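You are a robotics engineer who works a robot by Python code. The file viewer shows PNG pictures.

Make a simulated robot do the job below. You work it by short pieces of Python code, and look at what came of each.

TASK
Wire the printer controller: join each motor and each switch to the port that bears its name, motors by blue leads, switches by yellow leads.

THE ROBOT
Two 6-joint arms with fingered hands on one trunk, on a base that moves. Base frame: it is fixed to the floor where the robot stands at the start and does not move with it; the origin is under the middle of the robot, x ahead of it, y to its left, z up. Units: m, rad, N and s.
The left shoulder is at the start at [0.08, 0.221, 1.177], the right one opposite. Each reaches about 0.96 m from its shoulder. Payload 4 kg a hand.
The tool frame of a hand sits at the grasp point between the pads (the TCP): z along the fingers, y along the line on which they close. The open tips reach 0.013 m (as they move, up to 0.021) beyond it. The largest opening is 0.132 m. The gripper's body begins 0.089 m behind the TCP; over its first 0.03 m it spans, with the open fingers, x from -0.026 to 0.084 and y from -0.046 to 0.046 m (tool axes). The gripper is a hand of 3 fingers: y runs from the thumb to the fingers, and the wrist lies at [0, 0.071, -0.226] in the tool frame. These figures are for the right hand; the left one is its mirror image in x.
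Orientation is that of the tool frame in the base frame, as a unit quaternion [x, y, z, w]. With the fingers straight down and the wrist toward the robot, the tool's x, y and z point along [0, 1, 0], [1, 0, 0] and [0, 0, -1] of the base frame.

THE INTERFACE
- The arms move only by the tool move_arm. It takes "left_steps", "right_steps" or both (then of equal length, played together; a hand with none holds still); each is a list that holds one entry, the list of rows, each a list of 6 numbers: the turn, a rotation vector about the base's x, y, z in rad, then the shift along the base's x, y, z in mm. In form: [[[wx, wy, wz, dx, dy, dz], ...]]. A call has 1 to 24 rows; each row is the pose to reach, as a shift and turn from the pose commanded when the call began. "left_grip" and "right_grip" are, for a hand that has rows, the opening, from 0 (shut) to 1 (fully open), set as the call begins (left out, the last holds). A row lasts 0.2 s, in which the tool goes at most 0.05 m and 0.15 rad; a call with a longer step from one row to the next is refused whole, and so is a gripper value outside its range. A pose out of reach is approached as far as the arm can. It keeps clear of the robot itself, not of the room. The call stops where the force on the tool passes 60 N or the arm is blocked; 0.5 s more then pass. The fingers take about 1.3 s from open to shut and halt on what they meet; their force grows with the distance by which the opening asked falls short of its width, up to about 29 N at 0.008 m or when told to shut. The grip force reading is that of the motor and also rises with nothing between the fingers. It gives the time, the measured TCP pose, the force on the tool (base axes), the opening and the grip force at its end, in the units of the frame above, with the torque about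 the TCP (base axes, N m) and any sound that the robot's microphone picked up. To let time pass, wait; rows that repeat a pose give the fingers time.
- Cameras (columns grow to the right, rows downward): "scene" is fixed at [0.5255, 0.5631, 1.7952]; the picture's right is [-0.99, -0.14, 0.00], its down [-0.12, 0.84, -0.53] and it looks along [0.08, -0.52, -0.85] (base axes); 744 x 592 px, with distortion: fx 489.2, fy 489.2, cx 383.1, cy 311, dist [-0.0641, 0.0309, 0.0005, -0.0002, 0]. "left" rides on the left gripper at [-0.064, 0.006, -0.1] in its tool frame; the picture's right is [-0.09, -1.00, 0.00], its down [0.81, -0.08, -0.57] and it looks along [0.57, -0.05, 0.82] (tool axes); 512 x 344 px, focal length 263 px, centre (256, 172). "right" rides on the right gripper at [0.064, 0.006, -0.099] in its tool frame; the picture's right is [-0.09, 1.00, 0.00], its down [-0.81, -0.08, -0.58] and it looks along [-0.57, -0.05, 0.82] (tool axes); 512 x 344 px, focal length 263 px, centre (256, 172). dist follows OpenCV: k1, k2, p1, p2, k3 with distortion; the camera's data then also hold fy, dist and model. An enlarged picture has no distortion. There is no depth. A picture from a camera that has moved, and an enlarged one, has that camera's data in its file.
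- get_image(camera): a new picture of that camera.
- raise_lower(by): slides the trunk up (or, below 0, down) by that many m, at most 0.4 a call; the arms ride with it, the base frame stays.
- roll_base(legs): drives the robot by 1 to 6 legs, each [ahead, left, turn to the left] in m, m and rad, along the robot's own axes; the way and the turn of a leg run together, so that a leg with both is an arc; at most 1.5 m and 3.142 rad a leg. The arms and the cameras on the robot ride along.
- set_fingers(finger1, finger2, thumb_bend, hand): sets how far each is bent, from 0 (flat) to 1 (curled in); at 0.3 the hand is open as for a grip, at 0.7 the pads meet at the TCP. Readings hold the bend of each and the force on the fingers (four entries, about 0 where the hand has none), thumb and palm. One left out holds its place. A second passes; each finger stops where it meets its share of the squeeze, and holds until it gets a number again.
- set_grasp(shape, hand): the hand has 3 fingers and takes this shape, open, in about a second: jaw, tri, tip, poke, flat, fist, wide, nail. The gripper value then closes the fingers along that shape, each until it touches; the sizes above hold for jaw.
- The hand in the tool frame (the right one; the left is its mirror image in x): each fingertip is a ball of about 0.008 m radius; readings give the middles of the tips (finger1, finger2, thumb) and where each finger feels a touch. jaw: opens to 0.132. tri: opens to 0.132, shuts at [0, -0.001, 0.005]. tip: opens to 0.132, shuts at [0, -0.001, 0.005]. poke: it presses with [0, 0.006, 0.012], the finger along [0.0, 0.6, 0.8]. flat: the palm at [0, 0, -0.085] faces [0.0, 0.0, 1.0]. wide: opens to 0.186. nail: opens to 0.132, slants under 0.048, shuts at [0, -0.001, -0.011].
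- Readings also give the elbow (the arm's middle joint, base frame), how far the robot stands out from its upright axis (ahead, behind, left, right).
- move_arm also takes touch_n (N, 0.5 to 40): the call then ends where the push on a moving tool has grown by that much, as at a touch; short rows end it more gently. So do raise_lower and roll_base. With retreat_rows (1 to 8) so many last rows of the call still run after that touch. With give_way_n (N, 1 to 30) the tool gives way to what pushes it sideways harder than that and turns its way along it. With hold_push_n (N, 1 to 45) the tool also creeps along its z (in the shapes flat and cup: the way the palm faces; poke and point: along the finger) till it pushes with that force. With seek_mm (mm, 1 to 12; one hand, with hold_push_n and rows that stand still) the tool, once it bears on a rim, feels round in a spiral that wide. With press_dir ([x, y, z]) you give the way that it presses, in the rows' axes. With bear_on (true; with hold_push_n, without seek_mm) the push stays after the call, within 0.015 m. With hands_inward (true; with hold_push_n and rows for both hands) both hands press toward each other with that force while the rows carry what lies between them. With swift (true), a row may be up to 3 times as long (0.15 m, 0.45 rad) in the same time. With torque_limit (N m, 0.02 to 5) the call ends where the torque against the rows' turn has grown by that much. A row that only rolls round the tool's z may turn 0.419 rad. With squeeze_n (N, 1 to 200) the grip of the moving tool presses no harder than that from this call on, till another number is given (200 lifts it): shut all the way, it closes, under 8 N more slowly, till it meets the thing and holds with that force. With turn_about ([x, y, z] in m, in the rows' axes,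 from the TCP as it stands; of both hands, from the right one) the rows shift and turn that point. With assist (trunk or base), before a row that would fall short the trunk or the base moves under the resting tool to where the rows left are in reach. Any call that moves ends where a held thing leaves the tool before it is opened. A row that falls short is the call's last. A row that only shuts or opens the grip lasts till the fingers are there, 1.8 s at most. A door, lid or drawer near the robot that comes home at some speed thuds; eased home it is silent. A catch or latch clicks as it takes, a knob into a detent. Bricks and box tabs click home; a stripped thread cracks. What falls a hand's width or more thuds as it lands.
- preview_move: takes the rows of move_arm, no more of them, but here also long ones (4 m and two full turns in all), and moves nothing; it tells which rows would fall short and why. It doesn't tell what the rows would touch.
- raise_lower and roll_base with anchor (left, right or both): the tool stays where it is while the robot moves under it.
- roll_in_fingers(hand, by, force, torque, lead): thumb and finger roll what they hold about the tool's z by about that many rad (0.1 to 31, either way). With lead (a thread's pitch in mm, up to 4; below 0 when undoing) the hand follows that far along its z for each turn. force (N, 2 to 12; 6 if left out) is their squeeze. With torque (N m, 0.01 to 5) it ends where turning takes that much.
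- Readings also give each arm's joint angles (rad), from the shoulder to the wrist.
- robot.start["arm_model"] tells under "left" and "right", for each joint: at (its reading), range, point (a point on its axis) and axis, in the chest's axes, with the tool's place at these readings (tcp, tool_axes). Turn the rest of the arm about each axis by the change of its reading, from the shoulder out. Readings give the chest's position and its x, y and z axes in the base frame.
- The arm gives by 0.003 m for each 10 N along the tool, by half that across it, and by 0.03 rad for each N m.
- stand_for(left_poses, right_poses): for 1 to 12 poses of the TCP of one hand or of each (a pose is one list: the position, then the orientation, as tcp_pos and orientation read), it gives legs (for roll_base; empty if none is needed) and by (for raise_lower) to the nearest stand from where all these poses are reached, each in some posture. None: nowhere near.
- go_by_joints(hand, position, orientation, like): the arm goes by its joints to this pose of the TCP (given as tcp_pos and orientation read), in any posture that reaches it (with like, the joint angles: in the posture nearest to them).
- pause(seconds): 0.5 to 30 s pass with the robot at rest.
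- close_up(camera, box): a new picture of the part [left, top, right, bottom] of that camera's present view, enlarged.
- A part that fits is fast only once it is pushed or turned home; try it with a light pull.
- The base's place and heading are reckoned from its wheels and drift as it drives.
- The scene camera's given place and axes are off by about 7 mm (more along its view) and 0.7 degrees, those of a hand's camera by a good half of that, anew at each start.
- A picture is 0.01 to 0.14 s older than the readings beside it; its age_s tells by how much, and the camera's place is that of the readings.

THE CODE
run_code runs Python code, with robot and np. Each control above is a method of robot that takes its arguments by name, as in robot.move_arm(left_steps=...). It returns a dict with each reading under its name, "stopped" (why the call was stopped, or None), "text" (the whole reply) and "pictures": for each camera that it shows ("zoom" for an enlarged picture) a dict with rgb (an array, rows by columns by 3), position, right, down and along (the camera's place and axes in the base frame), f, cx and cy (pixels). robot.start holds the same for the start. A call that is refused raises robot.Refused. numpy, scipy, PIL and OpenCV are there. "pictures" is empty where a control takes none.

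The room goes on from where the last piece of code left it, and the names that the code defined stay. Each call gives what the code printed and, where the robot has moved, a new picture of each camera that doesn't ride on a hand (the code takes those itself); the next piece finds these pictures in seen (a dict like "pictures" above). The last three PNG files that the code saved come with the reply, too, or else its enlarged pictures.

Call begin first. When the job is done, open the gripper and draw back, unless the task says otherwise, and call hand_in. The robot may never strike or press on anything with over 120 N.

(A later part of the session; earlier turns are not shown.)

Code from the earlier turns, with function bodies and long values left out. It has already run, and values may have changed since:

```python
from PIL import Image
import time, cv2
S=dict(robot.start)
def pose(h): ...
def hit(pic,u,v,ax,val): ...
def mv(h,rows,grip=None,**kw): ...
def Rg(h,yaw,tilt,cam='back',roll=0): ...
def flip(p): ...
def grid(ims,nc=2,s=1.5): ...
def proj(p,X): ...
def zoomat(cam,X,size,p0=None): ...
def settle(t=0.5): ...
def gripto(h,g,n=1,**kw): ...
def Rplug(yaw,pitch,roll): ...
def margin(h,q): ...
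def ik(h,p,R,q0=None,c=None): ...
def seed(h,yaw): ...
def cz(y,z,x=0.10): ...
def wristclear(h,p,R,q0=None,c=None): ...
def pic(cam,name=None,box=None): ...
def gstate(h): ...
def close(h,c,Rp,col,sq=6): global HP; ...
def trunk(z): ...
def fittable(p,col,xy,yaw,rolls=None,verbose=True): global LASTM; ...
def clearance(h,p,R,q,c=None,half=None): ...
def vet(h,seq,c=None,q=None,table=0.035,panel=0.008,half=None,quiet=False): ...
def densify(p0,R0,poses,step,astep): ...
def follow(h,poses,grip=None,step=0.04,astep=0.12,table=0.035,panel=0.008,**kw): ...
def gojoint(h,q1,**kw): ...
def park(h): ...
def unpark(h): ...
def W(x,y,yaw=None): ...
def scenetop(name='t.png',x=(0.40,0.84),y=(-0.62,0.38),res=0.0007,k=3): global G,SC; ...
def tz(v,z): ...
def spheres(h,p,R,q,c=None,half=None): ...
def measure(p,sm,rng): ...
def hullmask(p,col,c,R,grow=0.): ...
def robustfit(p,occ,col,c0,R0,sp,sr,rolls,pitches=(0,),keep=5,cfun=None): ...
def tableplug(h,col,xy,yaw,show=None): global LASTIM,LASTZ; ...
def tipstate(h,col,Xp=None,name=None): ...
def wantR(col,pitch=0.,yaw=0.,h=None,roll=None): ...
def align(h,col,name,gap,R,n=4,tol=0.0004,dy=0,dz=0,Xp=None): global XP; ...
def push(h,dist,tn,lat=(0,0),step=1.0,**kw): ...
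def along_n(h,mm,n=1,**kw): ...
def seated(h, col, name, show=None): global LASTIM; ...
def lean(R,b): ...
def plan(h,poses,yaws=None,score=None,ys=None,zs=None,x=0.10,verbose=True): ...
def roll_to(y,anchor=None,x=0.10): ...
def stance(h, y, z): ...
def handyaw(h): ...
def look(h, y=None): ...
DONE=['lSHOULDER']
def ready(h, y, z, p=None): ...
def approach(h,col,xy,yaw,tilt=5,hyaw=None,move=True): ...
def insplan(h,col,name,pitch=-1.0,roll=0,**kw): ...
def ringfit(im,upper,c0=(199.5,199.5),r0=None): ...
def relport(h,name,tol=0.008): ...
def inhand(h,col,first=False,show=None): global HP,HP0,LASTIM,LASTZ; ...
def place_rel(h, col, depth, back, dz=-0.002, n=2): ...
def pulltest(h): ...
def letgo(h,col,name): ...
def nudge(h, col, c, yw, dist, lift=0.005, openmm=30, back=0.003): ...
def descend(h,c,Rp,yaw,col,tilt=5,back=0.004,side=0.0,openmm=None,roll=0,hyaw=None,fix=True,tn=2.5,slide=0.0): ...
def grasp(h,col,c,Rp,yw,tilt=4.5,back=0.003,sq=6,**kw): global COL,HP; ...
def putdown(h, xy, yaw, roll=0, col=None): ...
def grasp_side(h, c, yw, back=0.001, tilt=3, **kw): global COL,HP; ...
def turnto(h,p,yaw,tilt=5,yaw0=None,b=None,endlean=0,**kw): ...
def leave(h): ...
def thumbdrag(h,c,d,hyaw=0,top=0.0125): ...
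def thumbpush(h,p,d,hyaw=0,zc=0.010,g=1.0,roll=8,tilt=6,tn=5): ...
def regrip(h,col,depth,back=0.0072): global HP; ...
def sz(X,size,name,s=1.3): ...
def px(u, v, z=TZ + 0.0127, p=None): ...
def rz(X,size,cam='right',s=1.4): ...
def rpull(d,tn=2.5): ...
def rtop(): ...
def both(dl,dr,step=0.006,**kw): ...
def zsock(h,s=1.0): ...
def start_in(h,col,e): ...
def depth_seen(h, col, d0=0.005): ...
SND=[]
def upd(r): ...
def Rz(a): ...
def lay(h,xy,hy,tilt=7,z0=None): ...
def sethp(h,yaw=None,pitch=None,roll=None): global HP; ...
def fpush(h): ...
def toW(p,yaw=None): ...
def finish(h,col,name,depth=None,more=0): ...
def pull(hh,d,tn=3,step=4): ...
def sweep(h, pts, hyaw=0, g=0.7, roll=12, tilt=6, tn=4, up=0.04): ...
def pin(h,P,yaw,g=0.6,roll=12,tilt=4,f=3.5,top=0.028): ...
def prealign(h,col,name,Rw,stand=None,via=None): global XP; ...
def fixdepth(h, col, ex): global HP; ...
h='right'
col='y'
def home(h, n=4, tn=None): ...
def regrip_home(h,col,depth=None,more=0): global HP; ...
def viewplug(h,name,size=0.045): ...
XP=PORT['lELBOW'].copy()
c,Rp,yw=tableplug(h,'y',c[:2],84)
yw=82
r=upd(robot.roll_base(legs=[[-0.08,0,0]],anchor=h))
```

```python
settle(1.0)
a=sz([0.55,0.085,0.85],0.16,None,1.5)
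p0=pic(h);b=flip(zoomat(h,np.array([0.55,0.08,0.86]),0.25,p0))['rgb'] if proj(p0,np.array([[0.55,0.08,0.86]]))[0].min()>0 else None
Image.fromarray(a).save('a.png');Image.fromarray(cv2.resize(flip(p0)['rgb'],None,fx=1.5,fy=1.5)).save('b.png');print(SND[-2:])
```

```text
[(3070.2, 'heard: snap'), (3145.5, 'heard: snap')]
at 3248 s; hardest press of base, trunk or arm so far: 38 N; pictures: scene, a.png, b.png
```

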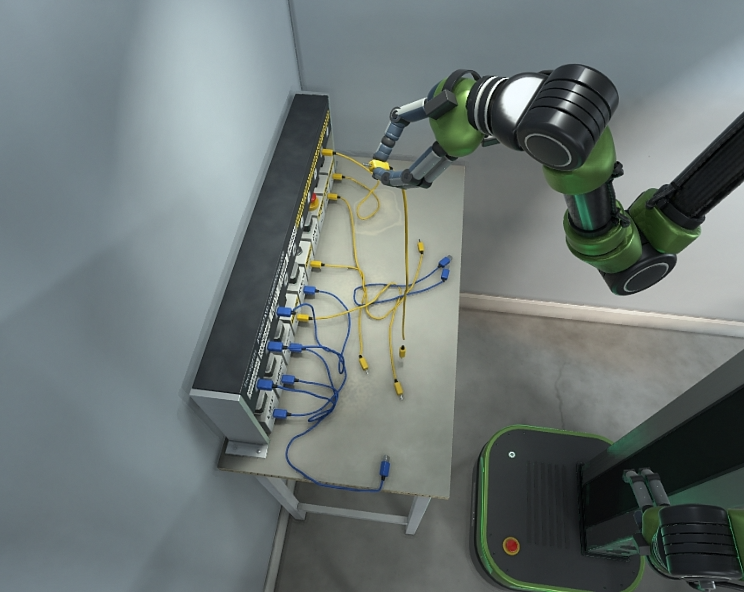

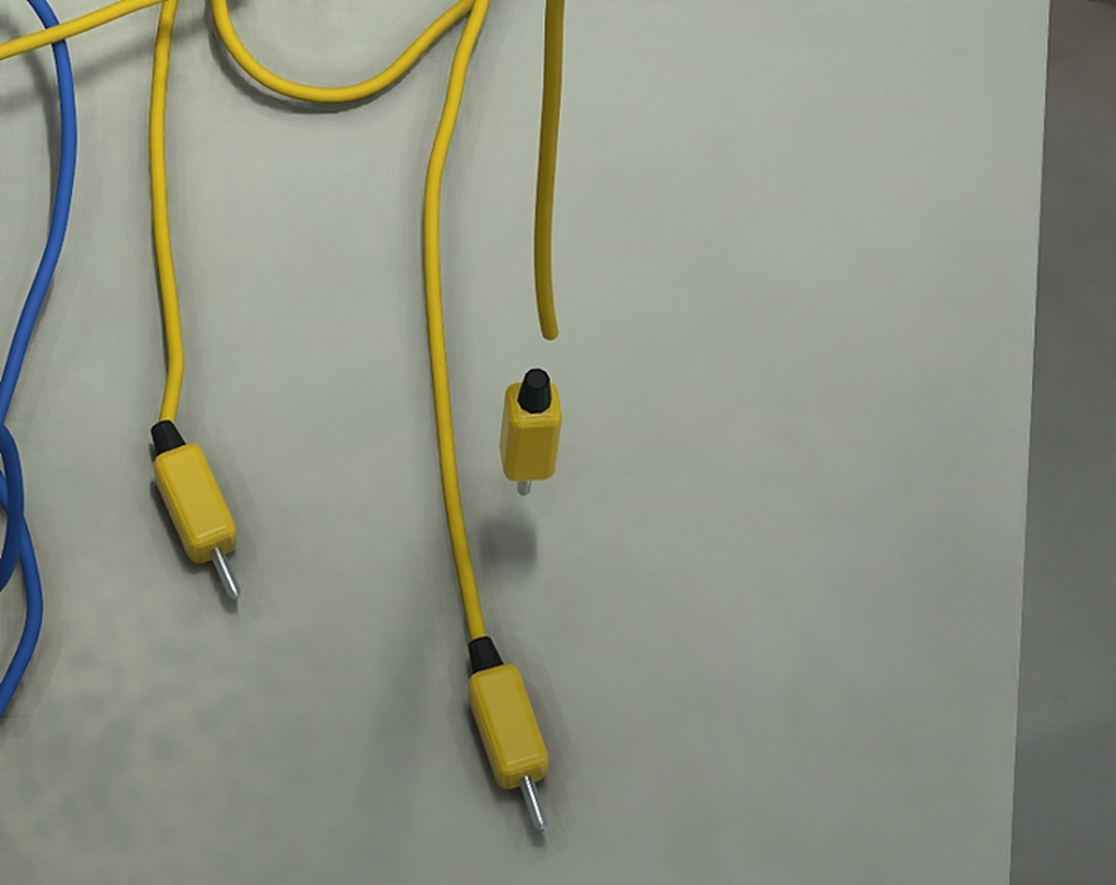

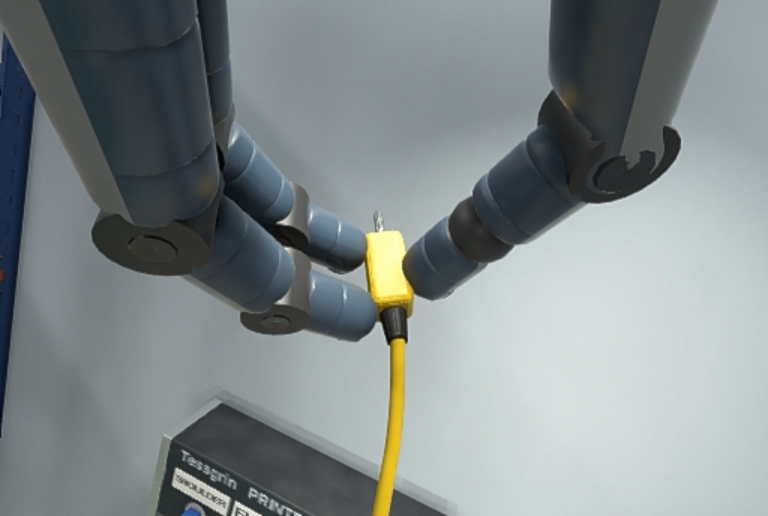

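```python
ps=pic('scene');print(hit(ps,402,352,2,0.845),pose(h)[0])
follow(h,[([0.60,0.06,1.385],lean(Rg(h,30,0),45))],step=0.006)
follow(h,[([0.61,-0.10,1.385],lean(Rg(h,15,0),47)),([0.61,-0.32,1.385],lean(Rg(h,0,0),48))],step=0.01,astep=0.06);settle(1.5)
_=sz([0.58,-0.33,0.9],0.5,'b.png')
```

```text
[0.5561 0.071  0.845 ] [0.5988 0.0692 1.3657]
at 3265 s; hardest press of base, trunk or arm so far: 38 N; pictures: scene, b.png
```

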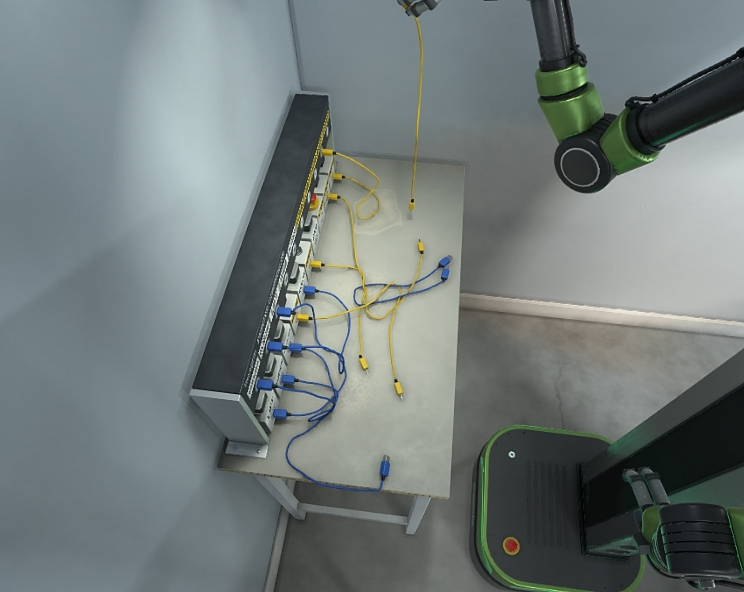

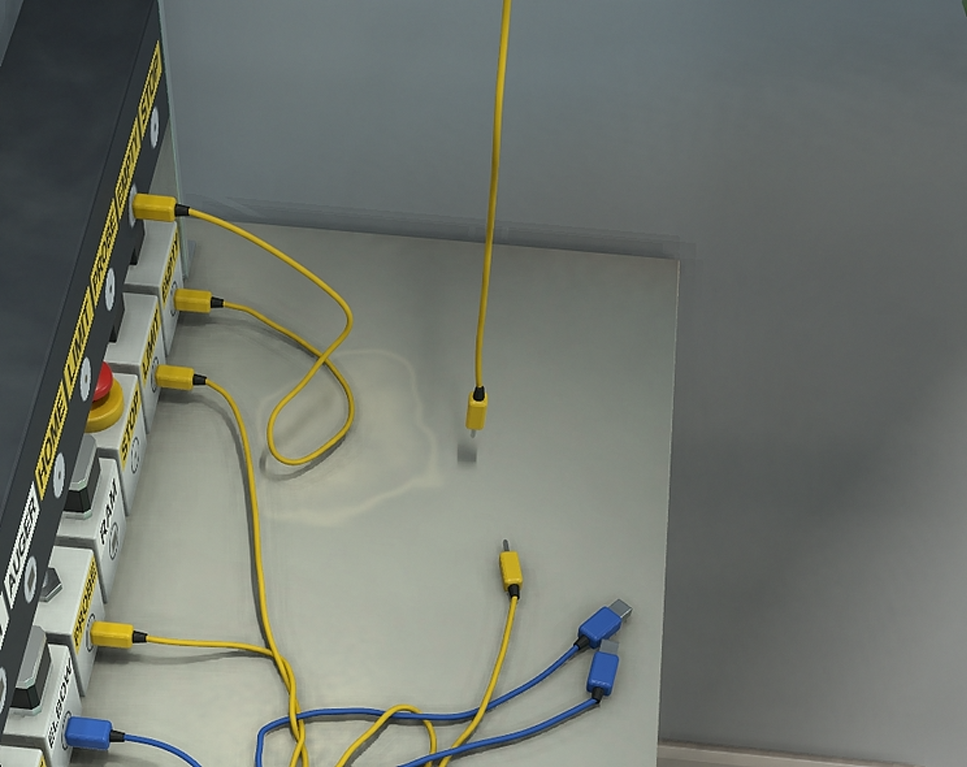

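```python
follow(h,[([0.625,-0.43,1.385],lean(Rg(h,0,0),48))],step=0.008);settle(1.5)
follow(h,[([0.625,-0.43,1.362],lean(Rg(h,0,0),48)),([0.59,-0.43,1.335],lean(Rg(h,0,0),46)),([0.555,-0.425,1.29],lean(Rg(h,0,0),42)),([0.55,-0.40,1.2],lean(Rg(h,0,0),34))],step=0.008);settle()
a=sz([0.58,-0.38,0.9],0.5,None,1.0)
follow(h,[([0.56,-0.35,1.1],lean(Rg(h,0,0),22)),([0.60,-0.31,1.0],lean(Rg(h,0,0),12))],step=0.01);settle()
b=sz([0.58,-0.38,0.9],0.5,None,1.0);Image.fromarray(np.hstack([a,b])).save('b.png');gstate(h)
```

```text
t 3284.0 w 0.0099 ff [4.9, 4.2, 0.1, 0.0, 9.2, 0.0] tips [[0.0122, 0.0123, 0.0045], [-0.0117, 0.0124, 0.0047], [-0.0001, -0.0138, 0.0035]] touch [[0.0114, 0.0059, 0.0046], [-0.0119, 0.0062, 0.0051], [0.0006, -0.0069, 0.004]]
at 3284 s; hardest press of base, trunk or arm so far: 38 N; pictures: scene, b.png
```

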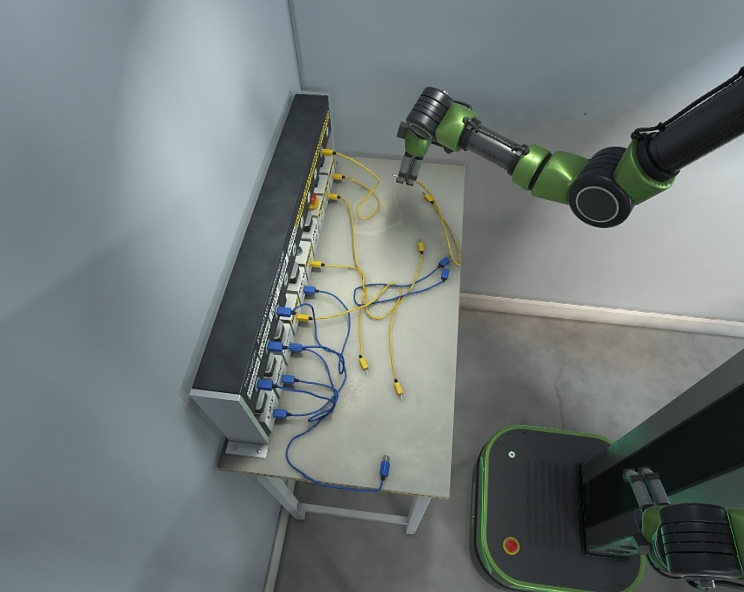

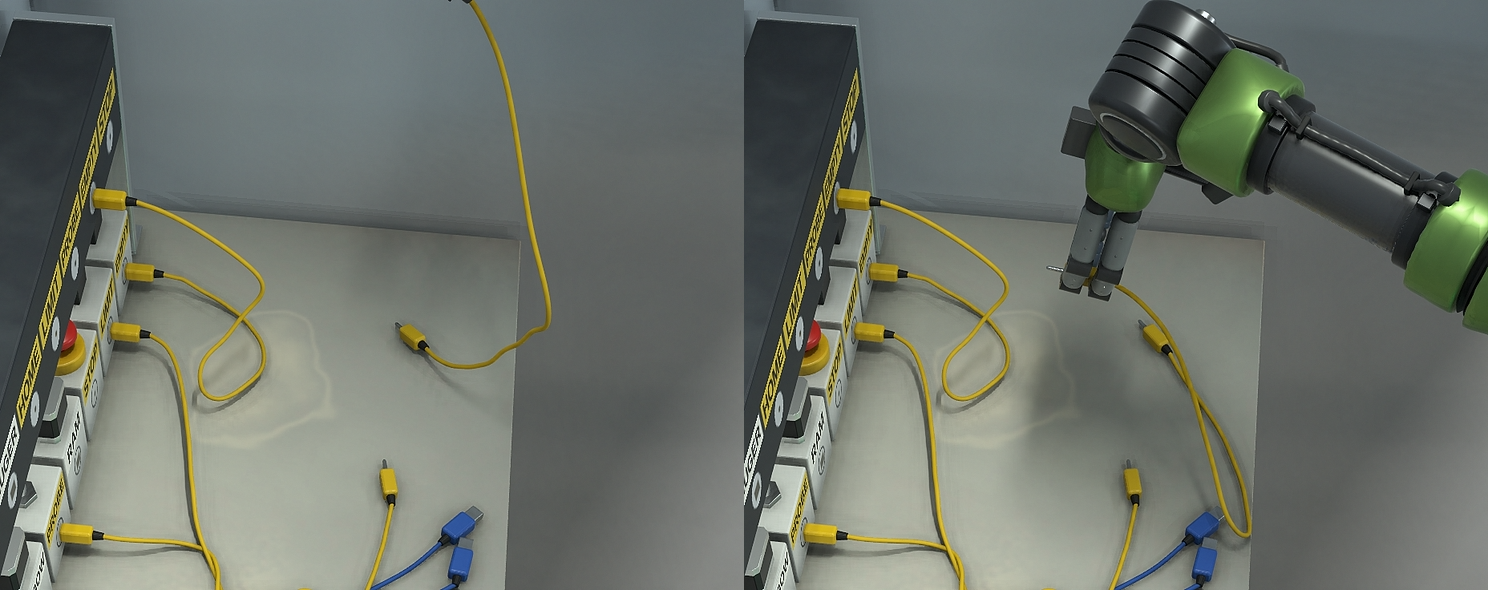

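```python
follow(h,[([0.62,-0.33,1.03],lean(Rg(h,0,0),12)),([0.70,-0.31,1.03],lean(Rg(h,0,0),10))],step=0.01);settle()
roll_to(0.07,h);print(S['robot x, y, heading'])
look(h);inhand(h,col,show='a.png')
name='lSTOP';Rw,y,z=insplan(h,col,name,pitch=2.5,roll=0)
_=sz([0.60,-0.33,0.85],0.5,'b.png')
```

```text
[0.1048, 0.0732, 0.005]
loc 4 ports; d [-0.0025 -0.0004 -0.0038  0.0005  0.0003  0.0002  0.0001] med res mm 0.019
q 0.72 out 0.006 in hand: fwd,left,up [-0.  -0.9 -5.6] yaw 0.7 pitch(down) 3.2 roll 1.4
stance y 0.07 z 1.42 margin 0.36 [ 0.15  0.71  0.    0.66 -0.72 -1.24 -1.49]
{'e': np.float64(0.0002), 'm': np.float64(0.36), 'wrist': np.float64(0.0044), 'wz': np.float64(1.056), 'palm': np.float64(0.0044), 'q': array([ 0.15,  0.71,  0.  ,  0.66, -0.72, -1.24, -1.49])}
at 3293 s; hardest press of base, trunk or arm so far: 38 N; pictures: scene, a.png, b.png
```

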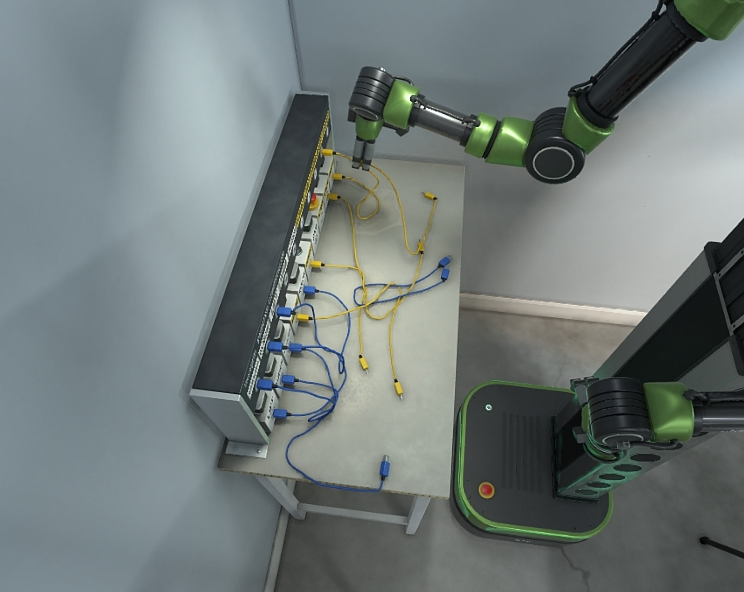

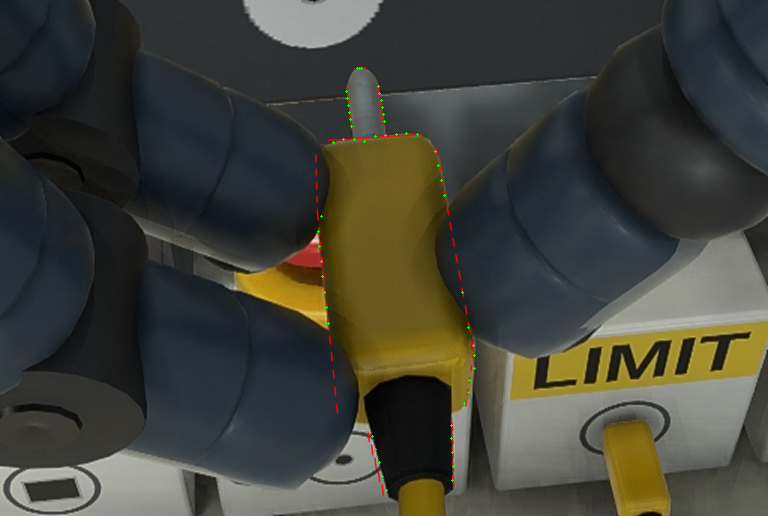

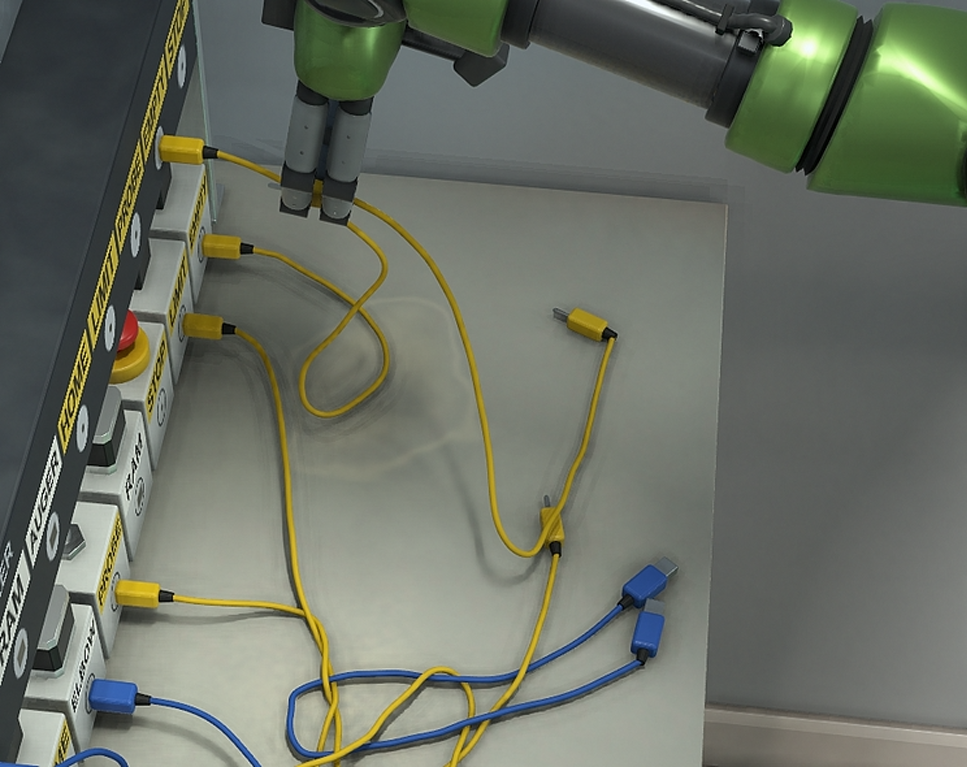

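```python
Rw,y,z=insplan(h,col,name,pitch=3.3,roll=0)
follow(h,[([0.71,-0.295,0.92],Rg(h,0,8))],step=0.012);stance(h,y,1.46)
e,Rw=prealign(h,col,name,Rw,stand=(y,z))
print(wristclear(h,*pose(h)))
Image.fromarray(grid([cv2.resize(flip(pic(h))['rgb'],None,fx=1.5,fy=1.5),zsock(h,1.5)],2,1)).save('a.png')
```

```text
stance y 0.07 z 1.42 margin 0.38 [ 0.15  0.69  0.    0.68 -0.72 -1.24 -1.49]
{'e': np.float64(0.0001), 'm': np.float64(0.39), 'wrist': np.float64(0.0078), 'wz': np.float64(1.055), 'palm': np.float64(0.0062), 'q': array([ 0.15,  0.69,  0.  ,  0.69, -0.72, -1.24, -1.49])}
loc 1 ports; d [-0.0006 -0.0004 -0.0001 -0.     -0.      0.     -0.    ] med res mm 0.0
q 0.70 out 0.000 in hand: fwd,left,up [-0.3 -1.  -5.6] yaw 0.7 pitch(down) 2.7 roll 0.3
q 0.75 out 0.000 in hand: fwd,left,up [-0.2 -1.1 -5.8] yaw 0.7 pitch(down) 2.5 roll 1.4
  seen [-0.6 -0.5 -0.7] tip rel [-14.9   0.9  -2.8] ypr [ 0.  -3.4  2.3]
  seen [ 0.1 -0.8  0.3] tip rel [-9.9  0.6  0.5] ypr [ 0.2 -3.   1.5]
q 0.76 out 0.000 in hand: fwd,left,up [-0.3 -1.1 -5.7] yaw 0.6 pitch(down) 2.5 roll 1.1
  seen [ 0.1 -0.8  0.3] tip rel [-9.9  0.6  0.6] ypr [ 0.1 -3.1  1.2]
  seen [ 0.  -1.2  1.2] tip rel [-11.7  -0.3  -0.6] ypr [ 0.1 -3.5  1.4]
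  seen [ 0.2 -0.3  1.8] tip rel [-10.8   0.4   0.3] ypr [ 0.1 -3.6  1.4]
{'e': np.float64(0.0001), 'm': np.float64(0.63), 'wrist': np.float64(0.0226), 'wz': np.float64(1.057), 'palm': np.float64(0.0249), 'q': array([ 0.16,  0.56,  0.  ,  0.93, -0.69, -1.32, -1.58])}
at 3309 s; hardest press of base, trunk or arm so far: 38 N; pictures: scene, a.png
```

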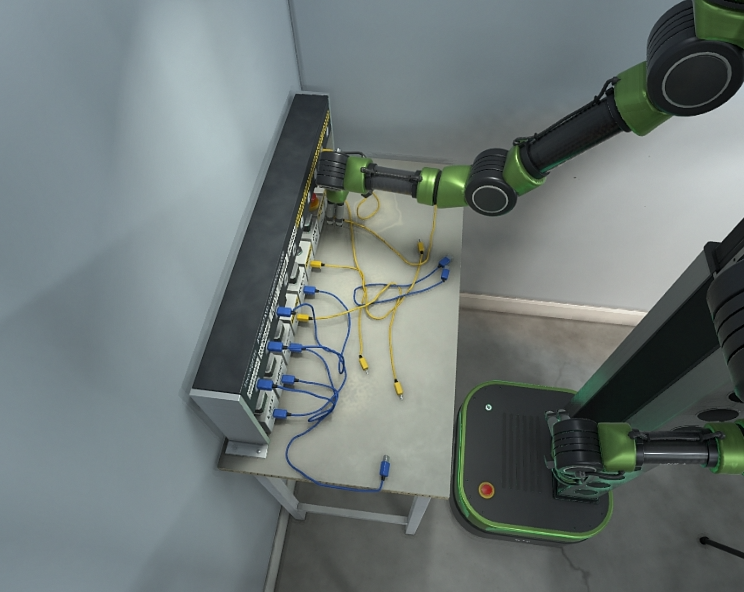

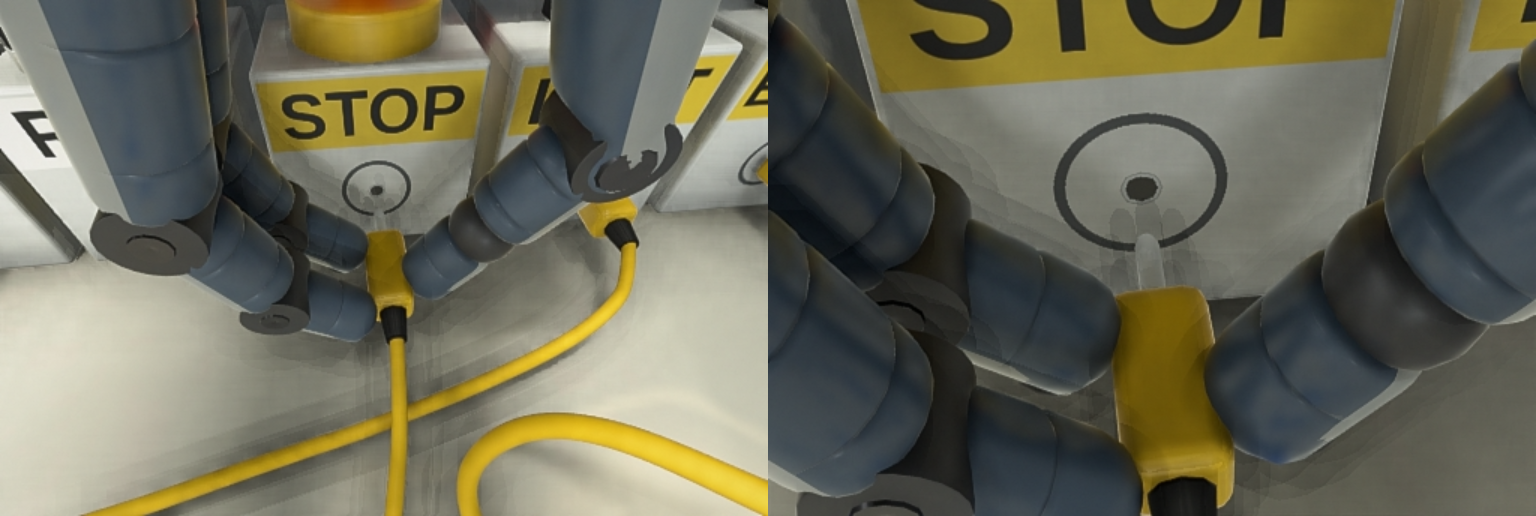

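```python
r,e=push(h,17,4,lat=-e[1:]*700)
print(e,depth_seen(h,col),wristclear(h,*pose(h)))
Image.fromarray(zsock(h,1.5)).save('a.png')
```

```text
push stop [] tip [ 1.9 -1.1 -0.2] F [-0.91, 0.76, 0.72] ff [4.8, 4.9, 0.0, 0.1, 8.8, 0.1] w 0.0103 touch [[0.011, 0.0057, 0.0058], [-0.0114, 0.0068, 0.0043], [0.0004, -0.0064, 0.0043]]
[ 0.0019 -0.0011 -0.0002] (np.int64(6), 0.0005) {'e': np.float64(0.0001), 'm': np.float64(0.54), 'wrist': np.float64(0.0105), 'wz': np.float64(1.058), 'palm': np.float64(0.0117), 'q': array([ 0.16,  0.61,  0.  ,  0.84, -0.7 , -1.3 , -1.55])}
at 3313 s; hardest press of base, trunk or arm so far: 38 N; pictures: scene, a.png
```

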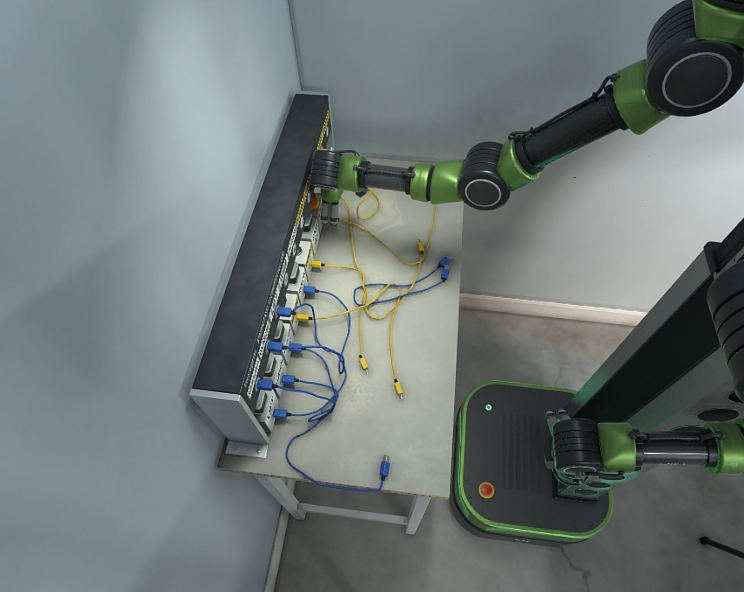

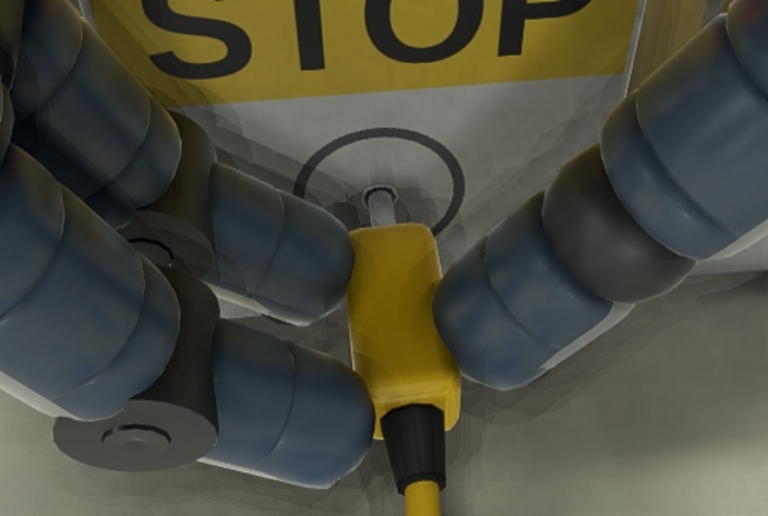

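```python
gripto(h,0.0,squeeze_n=10)
r,e=push(h,6.5,8,step=.6,lat=(0.6,0.3))
print(e,depth_seen(h,col),wristclear(h,*pose(h)))
Image.fromarray(zsock(h,1.5)).save('a.png')
```

```text
push stop [] tip [ 3.2 -0.9 -1. ] F [-3.36, -0.21, 1.68] ff [4.7, 5.0, 0.0, 0.0, 9.8, 0.1] w 0.0089 touch [[0.0111, 0.0063, 0.0053], [-0.0123, 0.0057, 0.0056], [0.0005, -0.0074, 0.0043]]
[ 0.0032 -0.0009 -0.001 ] (np.int64(6), 0.001) {'e': np.float64(0.0), 'm': np.float64(0.54), 'wrist': np.float64(0.0098), 'wz': np.float64(1.058), 'palm': np.float64(0.0116), 'q': array([ 0.15,  0.61,  0.  ,  0.84, -0.7 , -1.3 , -1.55])}
at 3317 s; hardest press of base, trunk or arm so far: 38 N; pictures: scene, a.png
```

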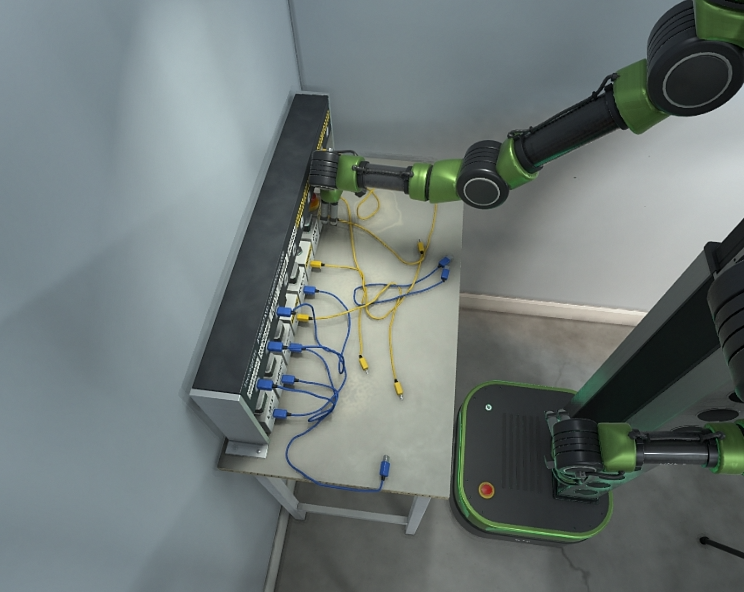

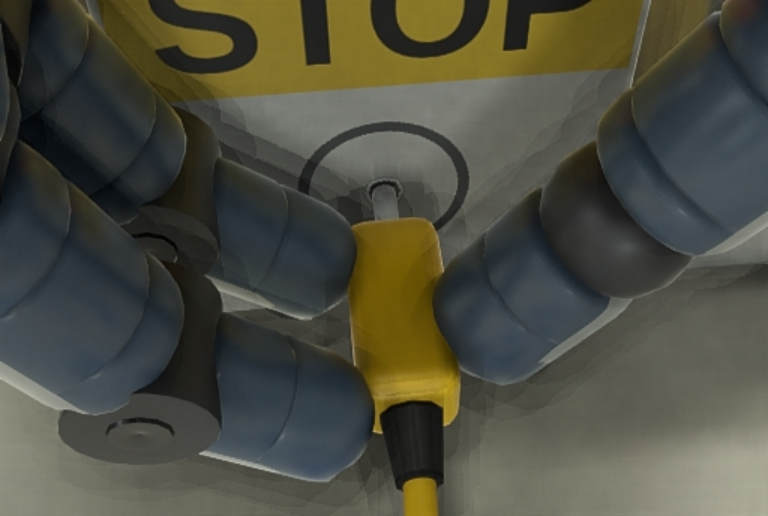

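```python
mv(h,[[0,0,0,-0.8,0,0.8],[0,0,0,-1.0,0,1.6]]);settle();print(S[h+'_mean force'],tipstate(h,col,XP)[0]*1000)
r,e=push(h,6.5,7,step=.6,lat=(0.3,0.3))
print(e,depth_seen(h,col),wristclear(h,*pose(h)))
Image.fromarray(zsock(h,1.5)).save('a.png')
```

```text
[-0.44, -0.75, -0.03] [3.3459 0.7927 0.6363]
push full [] tip [6.3 0.3 2. ] F [-5.86, -0.35, 1.26] ff [5.1, 4.3, 0.0, 0.1, 9.9, 0.1] w 0.0089 touch [[0.0121, 0.0056, 0.0054], [-0.012, 0.0057, 0.0046], [-0.0004, -0.0074, 0.004]]
[0.0063 0.0003 0.002 ] (np.int64(6), 0.0062499999999999995) {'e': np.float64(0.0001), 'm': np.float64(0.5), 'wrist': np.float64(0.0047), 'wz': np.float64(1.059), 'palm': np.float64(0.0062), 'q': array([ 0.15,  0.64,  0.  ,  0.8 , -0.7 , -1.3 , -1.54])}
at 3321 s; hardest press of base, trunk or arm so far: 38 N; pictures: scene, a.png
```

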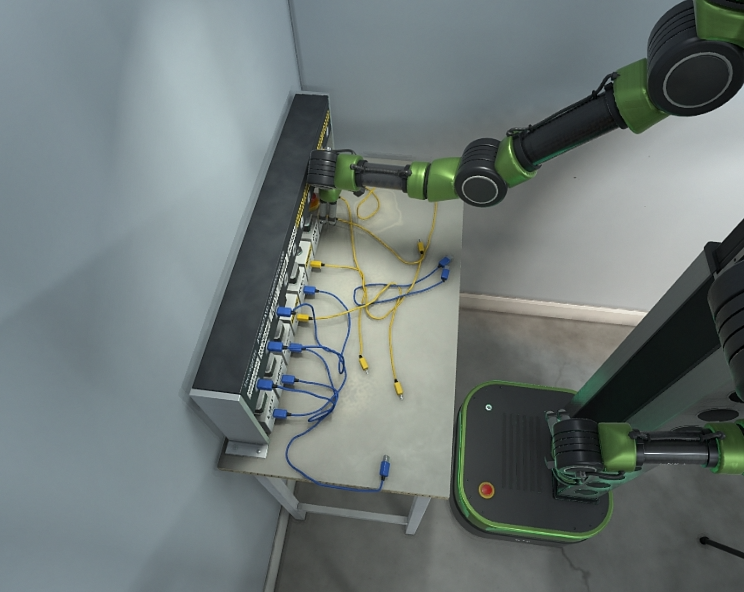

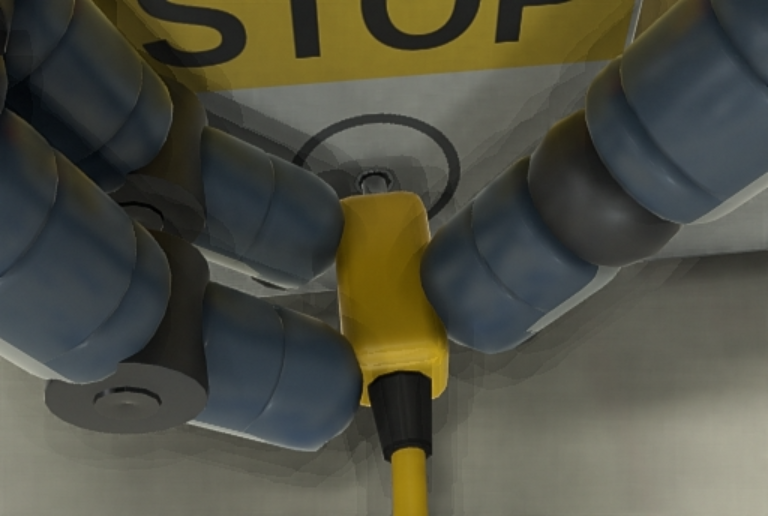

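```python
ok=finish(h,col,name,more=4.5);print(ok,DONE)
```

```text
depth after opening 6 0.006500000000000001
t 3329.9 w 0.0069 ff [9.1, 9.3, 0.0, 0.0, 20.1, 0.1] tips [[0.0127, 0.01, 0.0052], [-0.0123, 0.0116, 0.0053], [-0.0004, -0.0126, 0.0026]] touch [[0.0109, 0.0042, 0.004], [-0.011, 0.0074, 0.0051], [-0.0003, -0.0055, 0.0036]]
{'e': np.float64(0.0001), 'm': np.float64(0.67), 'wrist': np.float64(0.0295), 'wz': np.float64(1.055), 'palm': np.float64(0.0247), 'q': array([ 0.16,  0.53,  0.  ,  0.97, -0.69, -1.28, -1.53])}
  SOUND (3334.9, 'heard: snap')
push full ['heard: snap'] tip [13.4  0.3 -1.4] F [-14.24, -2.33, 0.6] ff [9.7, 9.9, 0.1, 0.0, 22.7, 0.0] w 0.007 touch [[0.0107, 0.0042, 0.0036], [-0.0106, 0.0066, 0.0053], [0.0003, -0.006, 0.0046]]
snap True (np.int64(6), 0.011249999999999998)
pull [-11.6, -7.4, -3.0, -0.1, -0.0, 1.9]
True ['lSHOULDER', 'lEMPTY', 'lAUGER', 'lLIFT', 'uLIFT', 'uSHOULDER', 'uELBOW', 'lELBOW', 'lHOME', 'lPROBE', 'lLIMIT', 'uEMPTY', 'lSTOP']
at 3348 s; hardest press of base, trunk or arm so far: 38 N; pictures: scene, a.png
```

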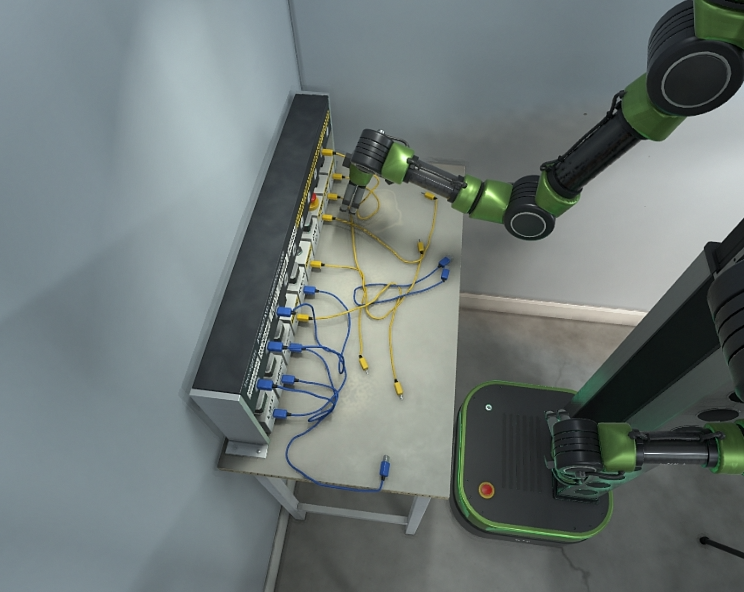

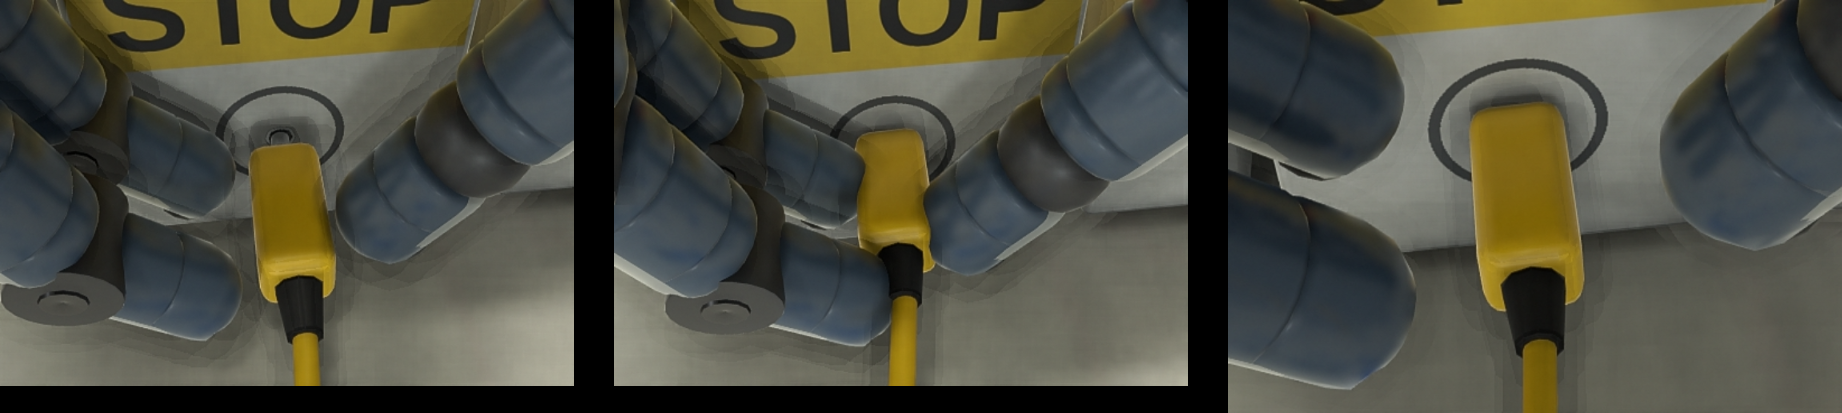

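```python
ps=pic('scene');P=hit(ps,429.5,195.5,2,0.81);print(P)
follow(h,[([0.70,-0.27,0.93],Rg(h,0,10)),([0.58,-0.29,0.93],Rg(h,0,8)),([0.55,-0.39,0.92],Rg(h,-15,6))],table=0.02,panel=0.0)
c,Rp,yw=approach(h,'y',(P[0]+0.003,P[1]),-25,move=False)
Image.fromarray(grid([cv2.resize(flip(pic(h))['rgb'],None,fx=1.5,fy=1.5),LASTIM],2,1)).save('a.png')
```

```text
[ 0.5362 -0.4408  0.81  ]
stance y 0.07 z 1.46 margin 0.42 [ 0.53  0.17  0.    1.59 -0.69 -1.59 -1.71]
table fit q 0.76 out 0.000 [ 0.5366 -0.4439  0.8088] yaw,pitch(down),roll [-23.5   0.2   6. ]
at 3355 s; hardest press of base, trunk or arm so far: 38 N; pictures: scene, a.png
```

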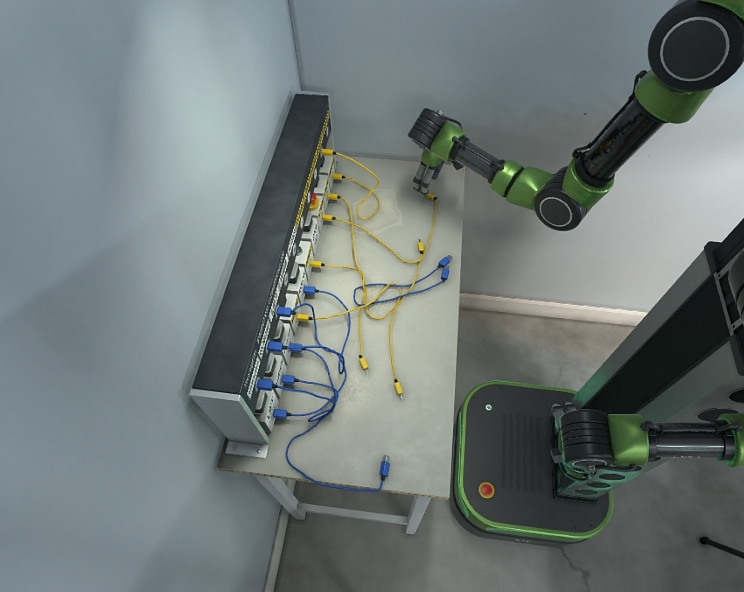

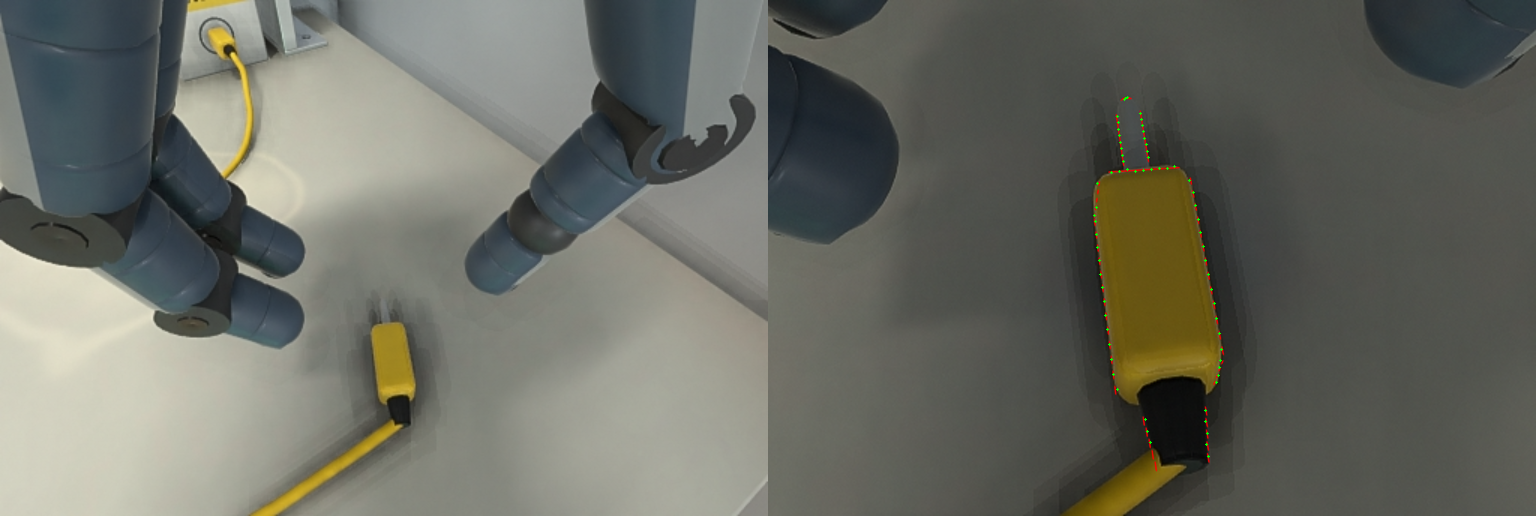

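```python
grasp(h,'y',c,Rplug(np.radians(yw),0,0),yw,back=0.004,tilt=4.5)
gripto(h,0.0,squeeze_n=8)
follow(h,[([0.54,-0.42,0.88],Rg(h,-15,5))],table=0.01,step=0.012);settle()
stance(h,0.0,1.56)
follow(h,[([0.56,-0.36,1.0],Rg(h,0,12)),([0.60,-0.36,1.08],Rg(h,0,18)),([0.66,-0.44,1.05],Rg(h,0,14))],table=0.01,step=0.012);settle();print(S[h+'_mean force'])
name='uSTOP';Rw,y,z=insplan(h,col,name,pitch=1.2,roll=0)
_=sz([0.62,-0.36,0.86],0.5,'b.png')
```

```text
down: err [0.3 0.7] z-TZ 13.2 F [0.36, 0.05, 0.18] [0.0, 0.0, 0.0, 0.0, 0.0, 0.1] touched
t 3369.5 w 0.0102 ff [2.9, 2.4, 0.0, 0.0, 5.3, 0.0] tips [[0.0124, 0.0119, 0.0047], [-0.012, 0.0131, 0.0042], [-0.0002, -0.0141, 0.0037]] touch [[0.01, 0.0063, 0.0049], [-0.0119, 0.0064, 0.0047], [0.0005, -0.0077, 0.0037]]
q 0.68 out 0.000 in hand: fwd,left,up [ 1.5 -1.  -7. ] yaw 0.2 pitch(down) 3.3 roll 3.0
[0.15, -0.37, 0.13]
stance y 0.00 z 1.50 margin 0.48 [ 0.28  0.74  0.    0.82 -0.67 -1.32 -1.74]
{'e': np.float64(0.0), 'm': np.float64(0.52), 'wrist': np.float64(-0.0062), 'wz': np.float64(1.21), 'palm': np.float64(0.0035), 'q': array([ 0.28,  0.74,  0.  ,  0.82, -0.67, -1.32, -1.74])}
at 3385 s; hardest press of base, trunk or arm so far: 38 N; pictures: scene, a.png, b.png
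```

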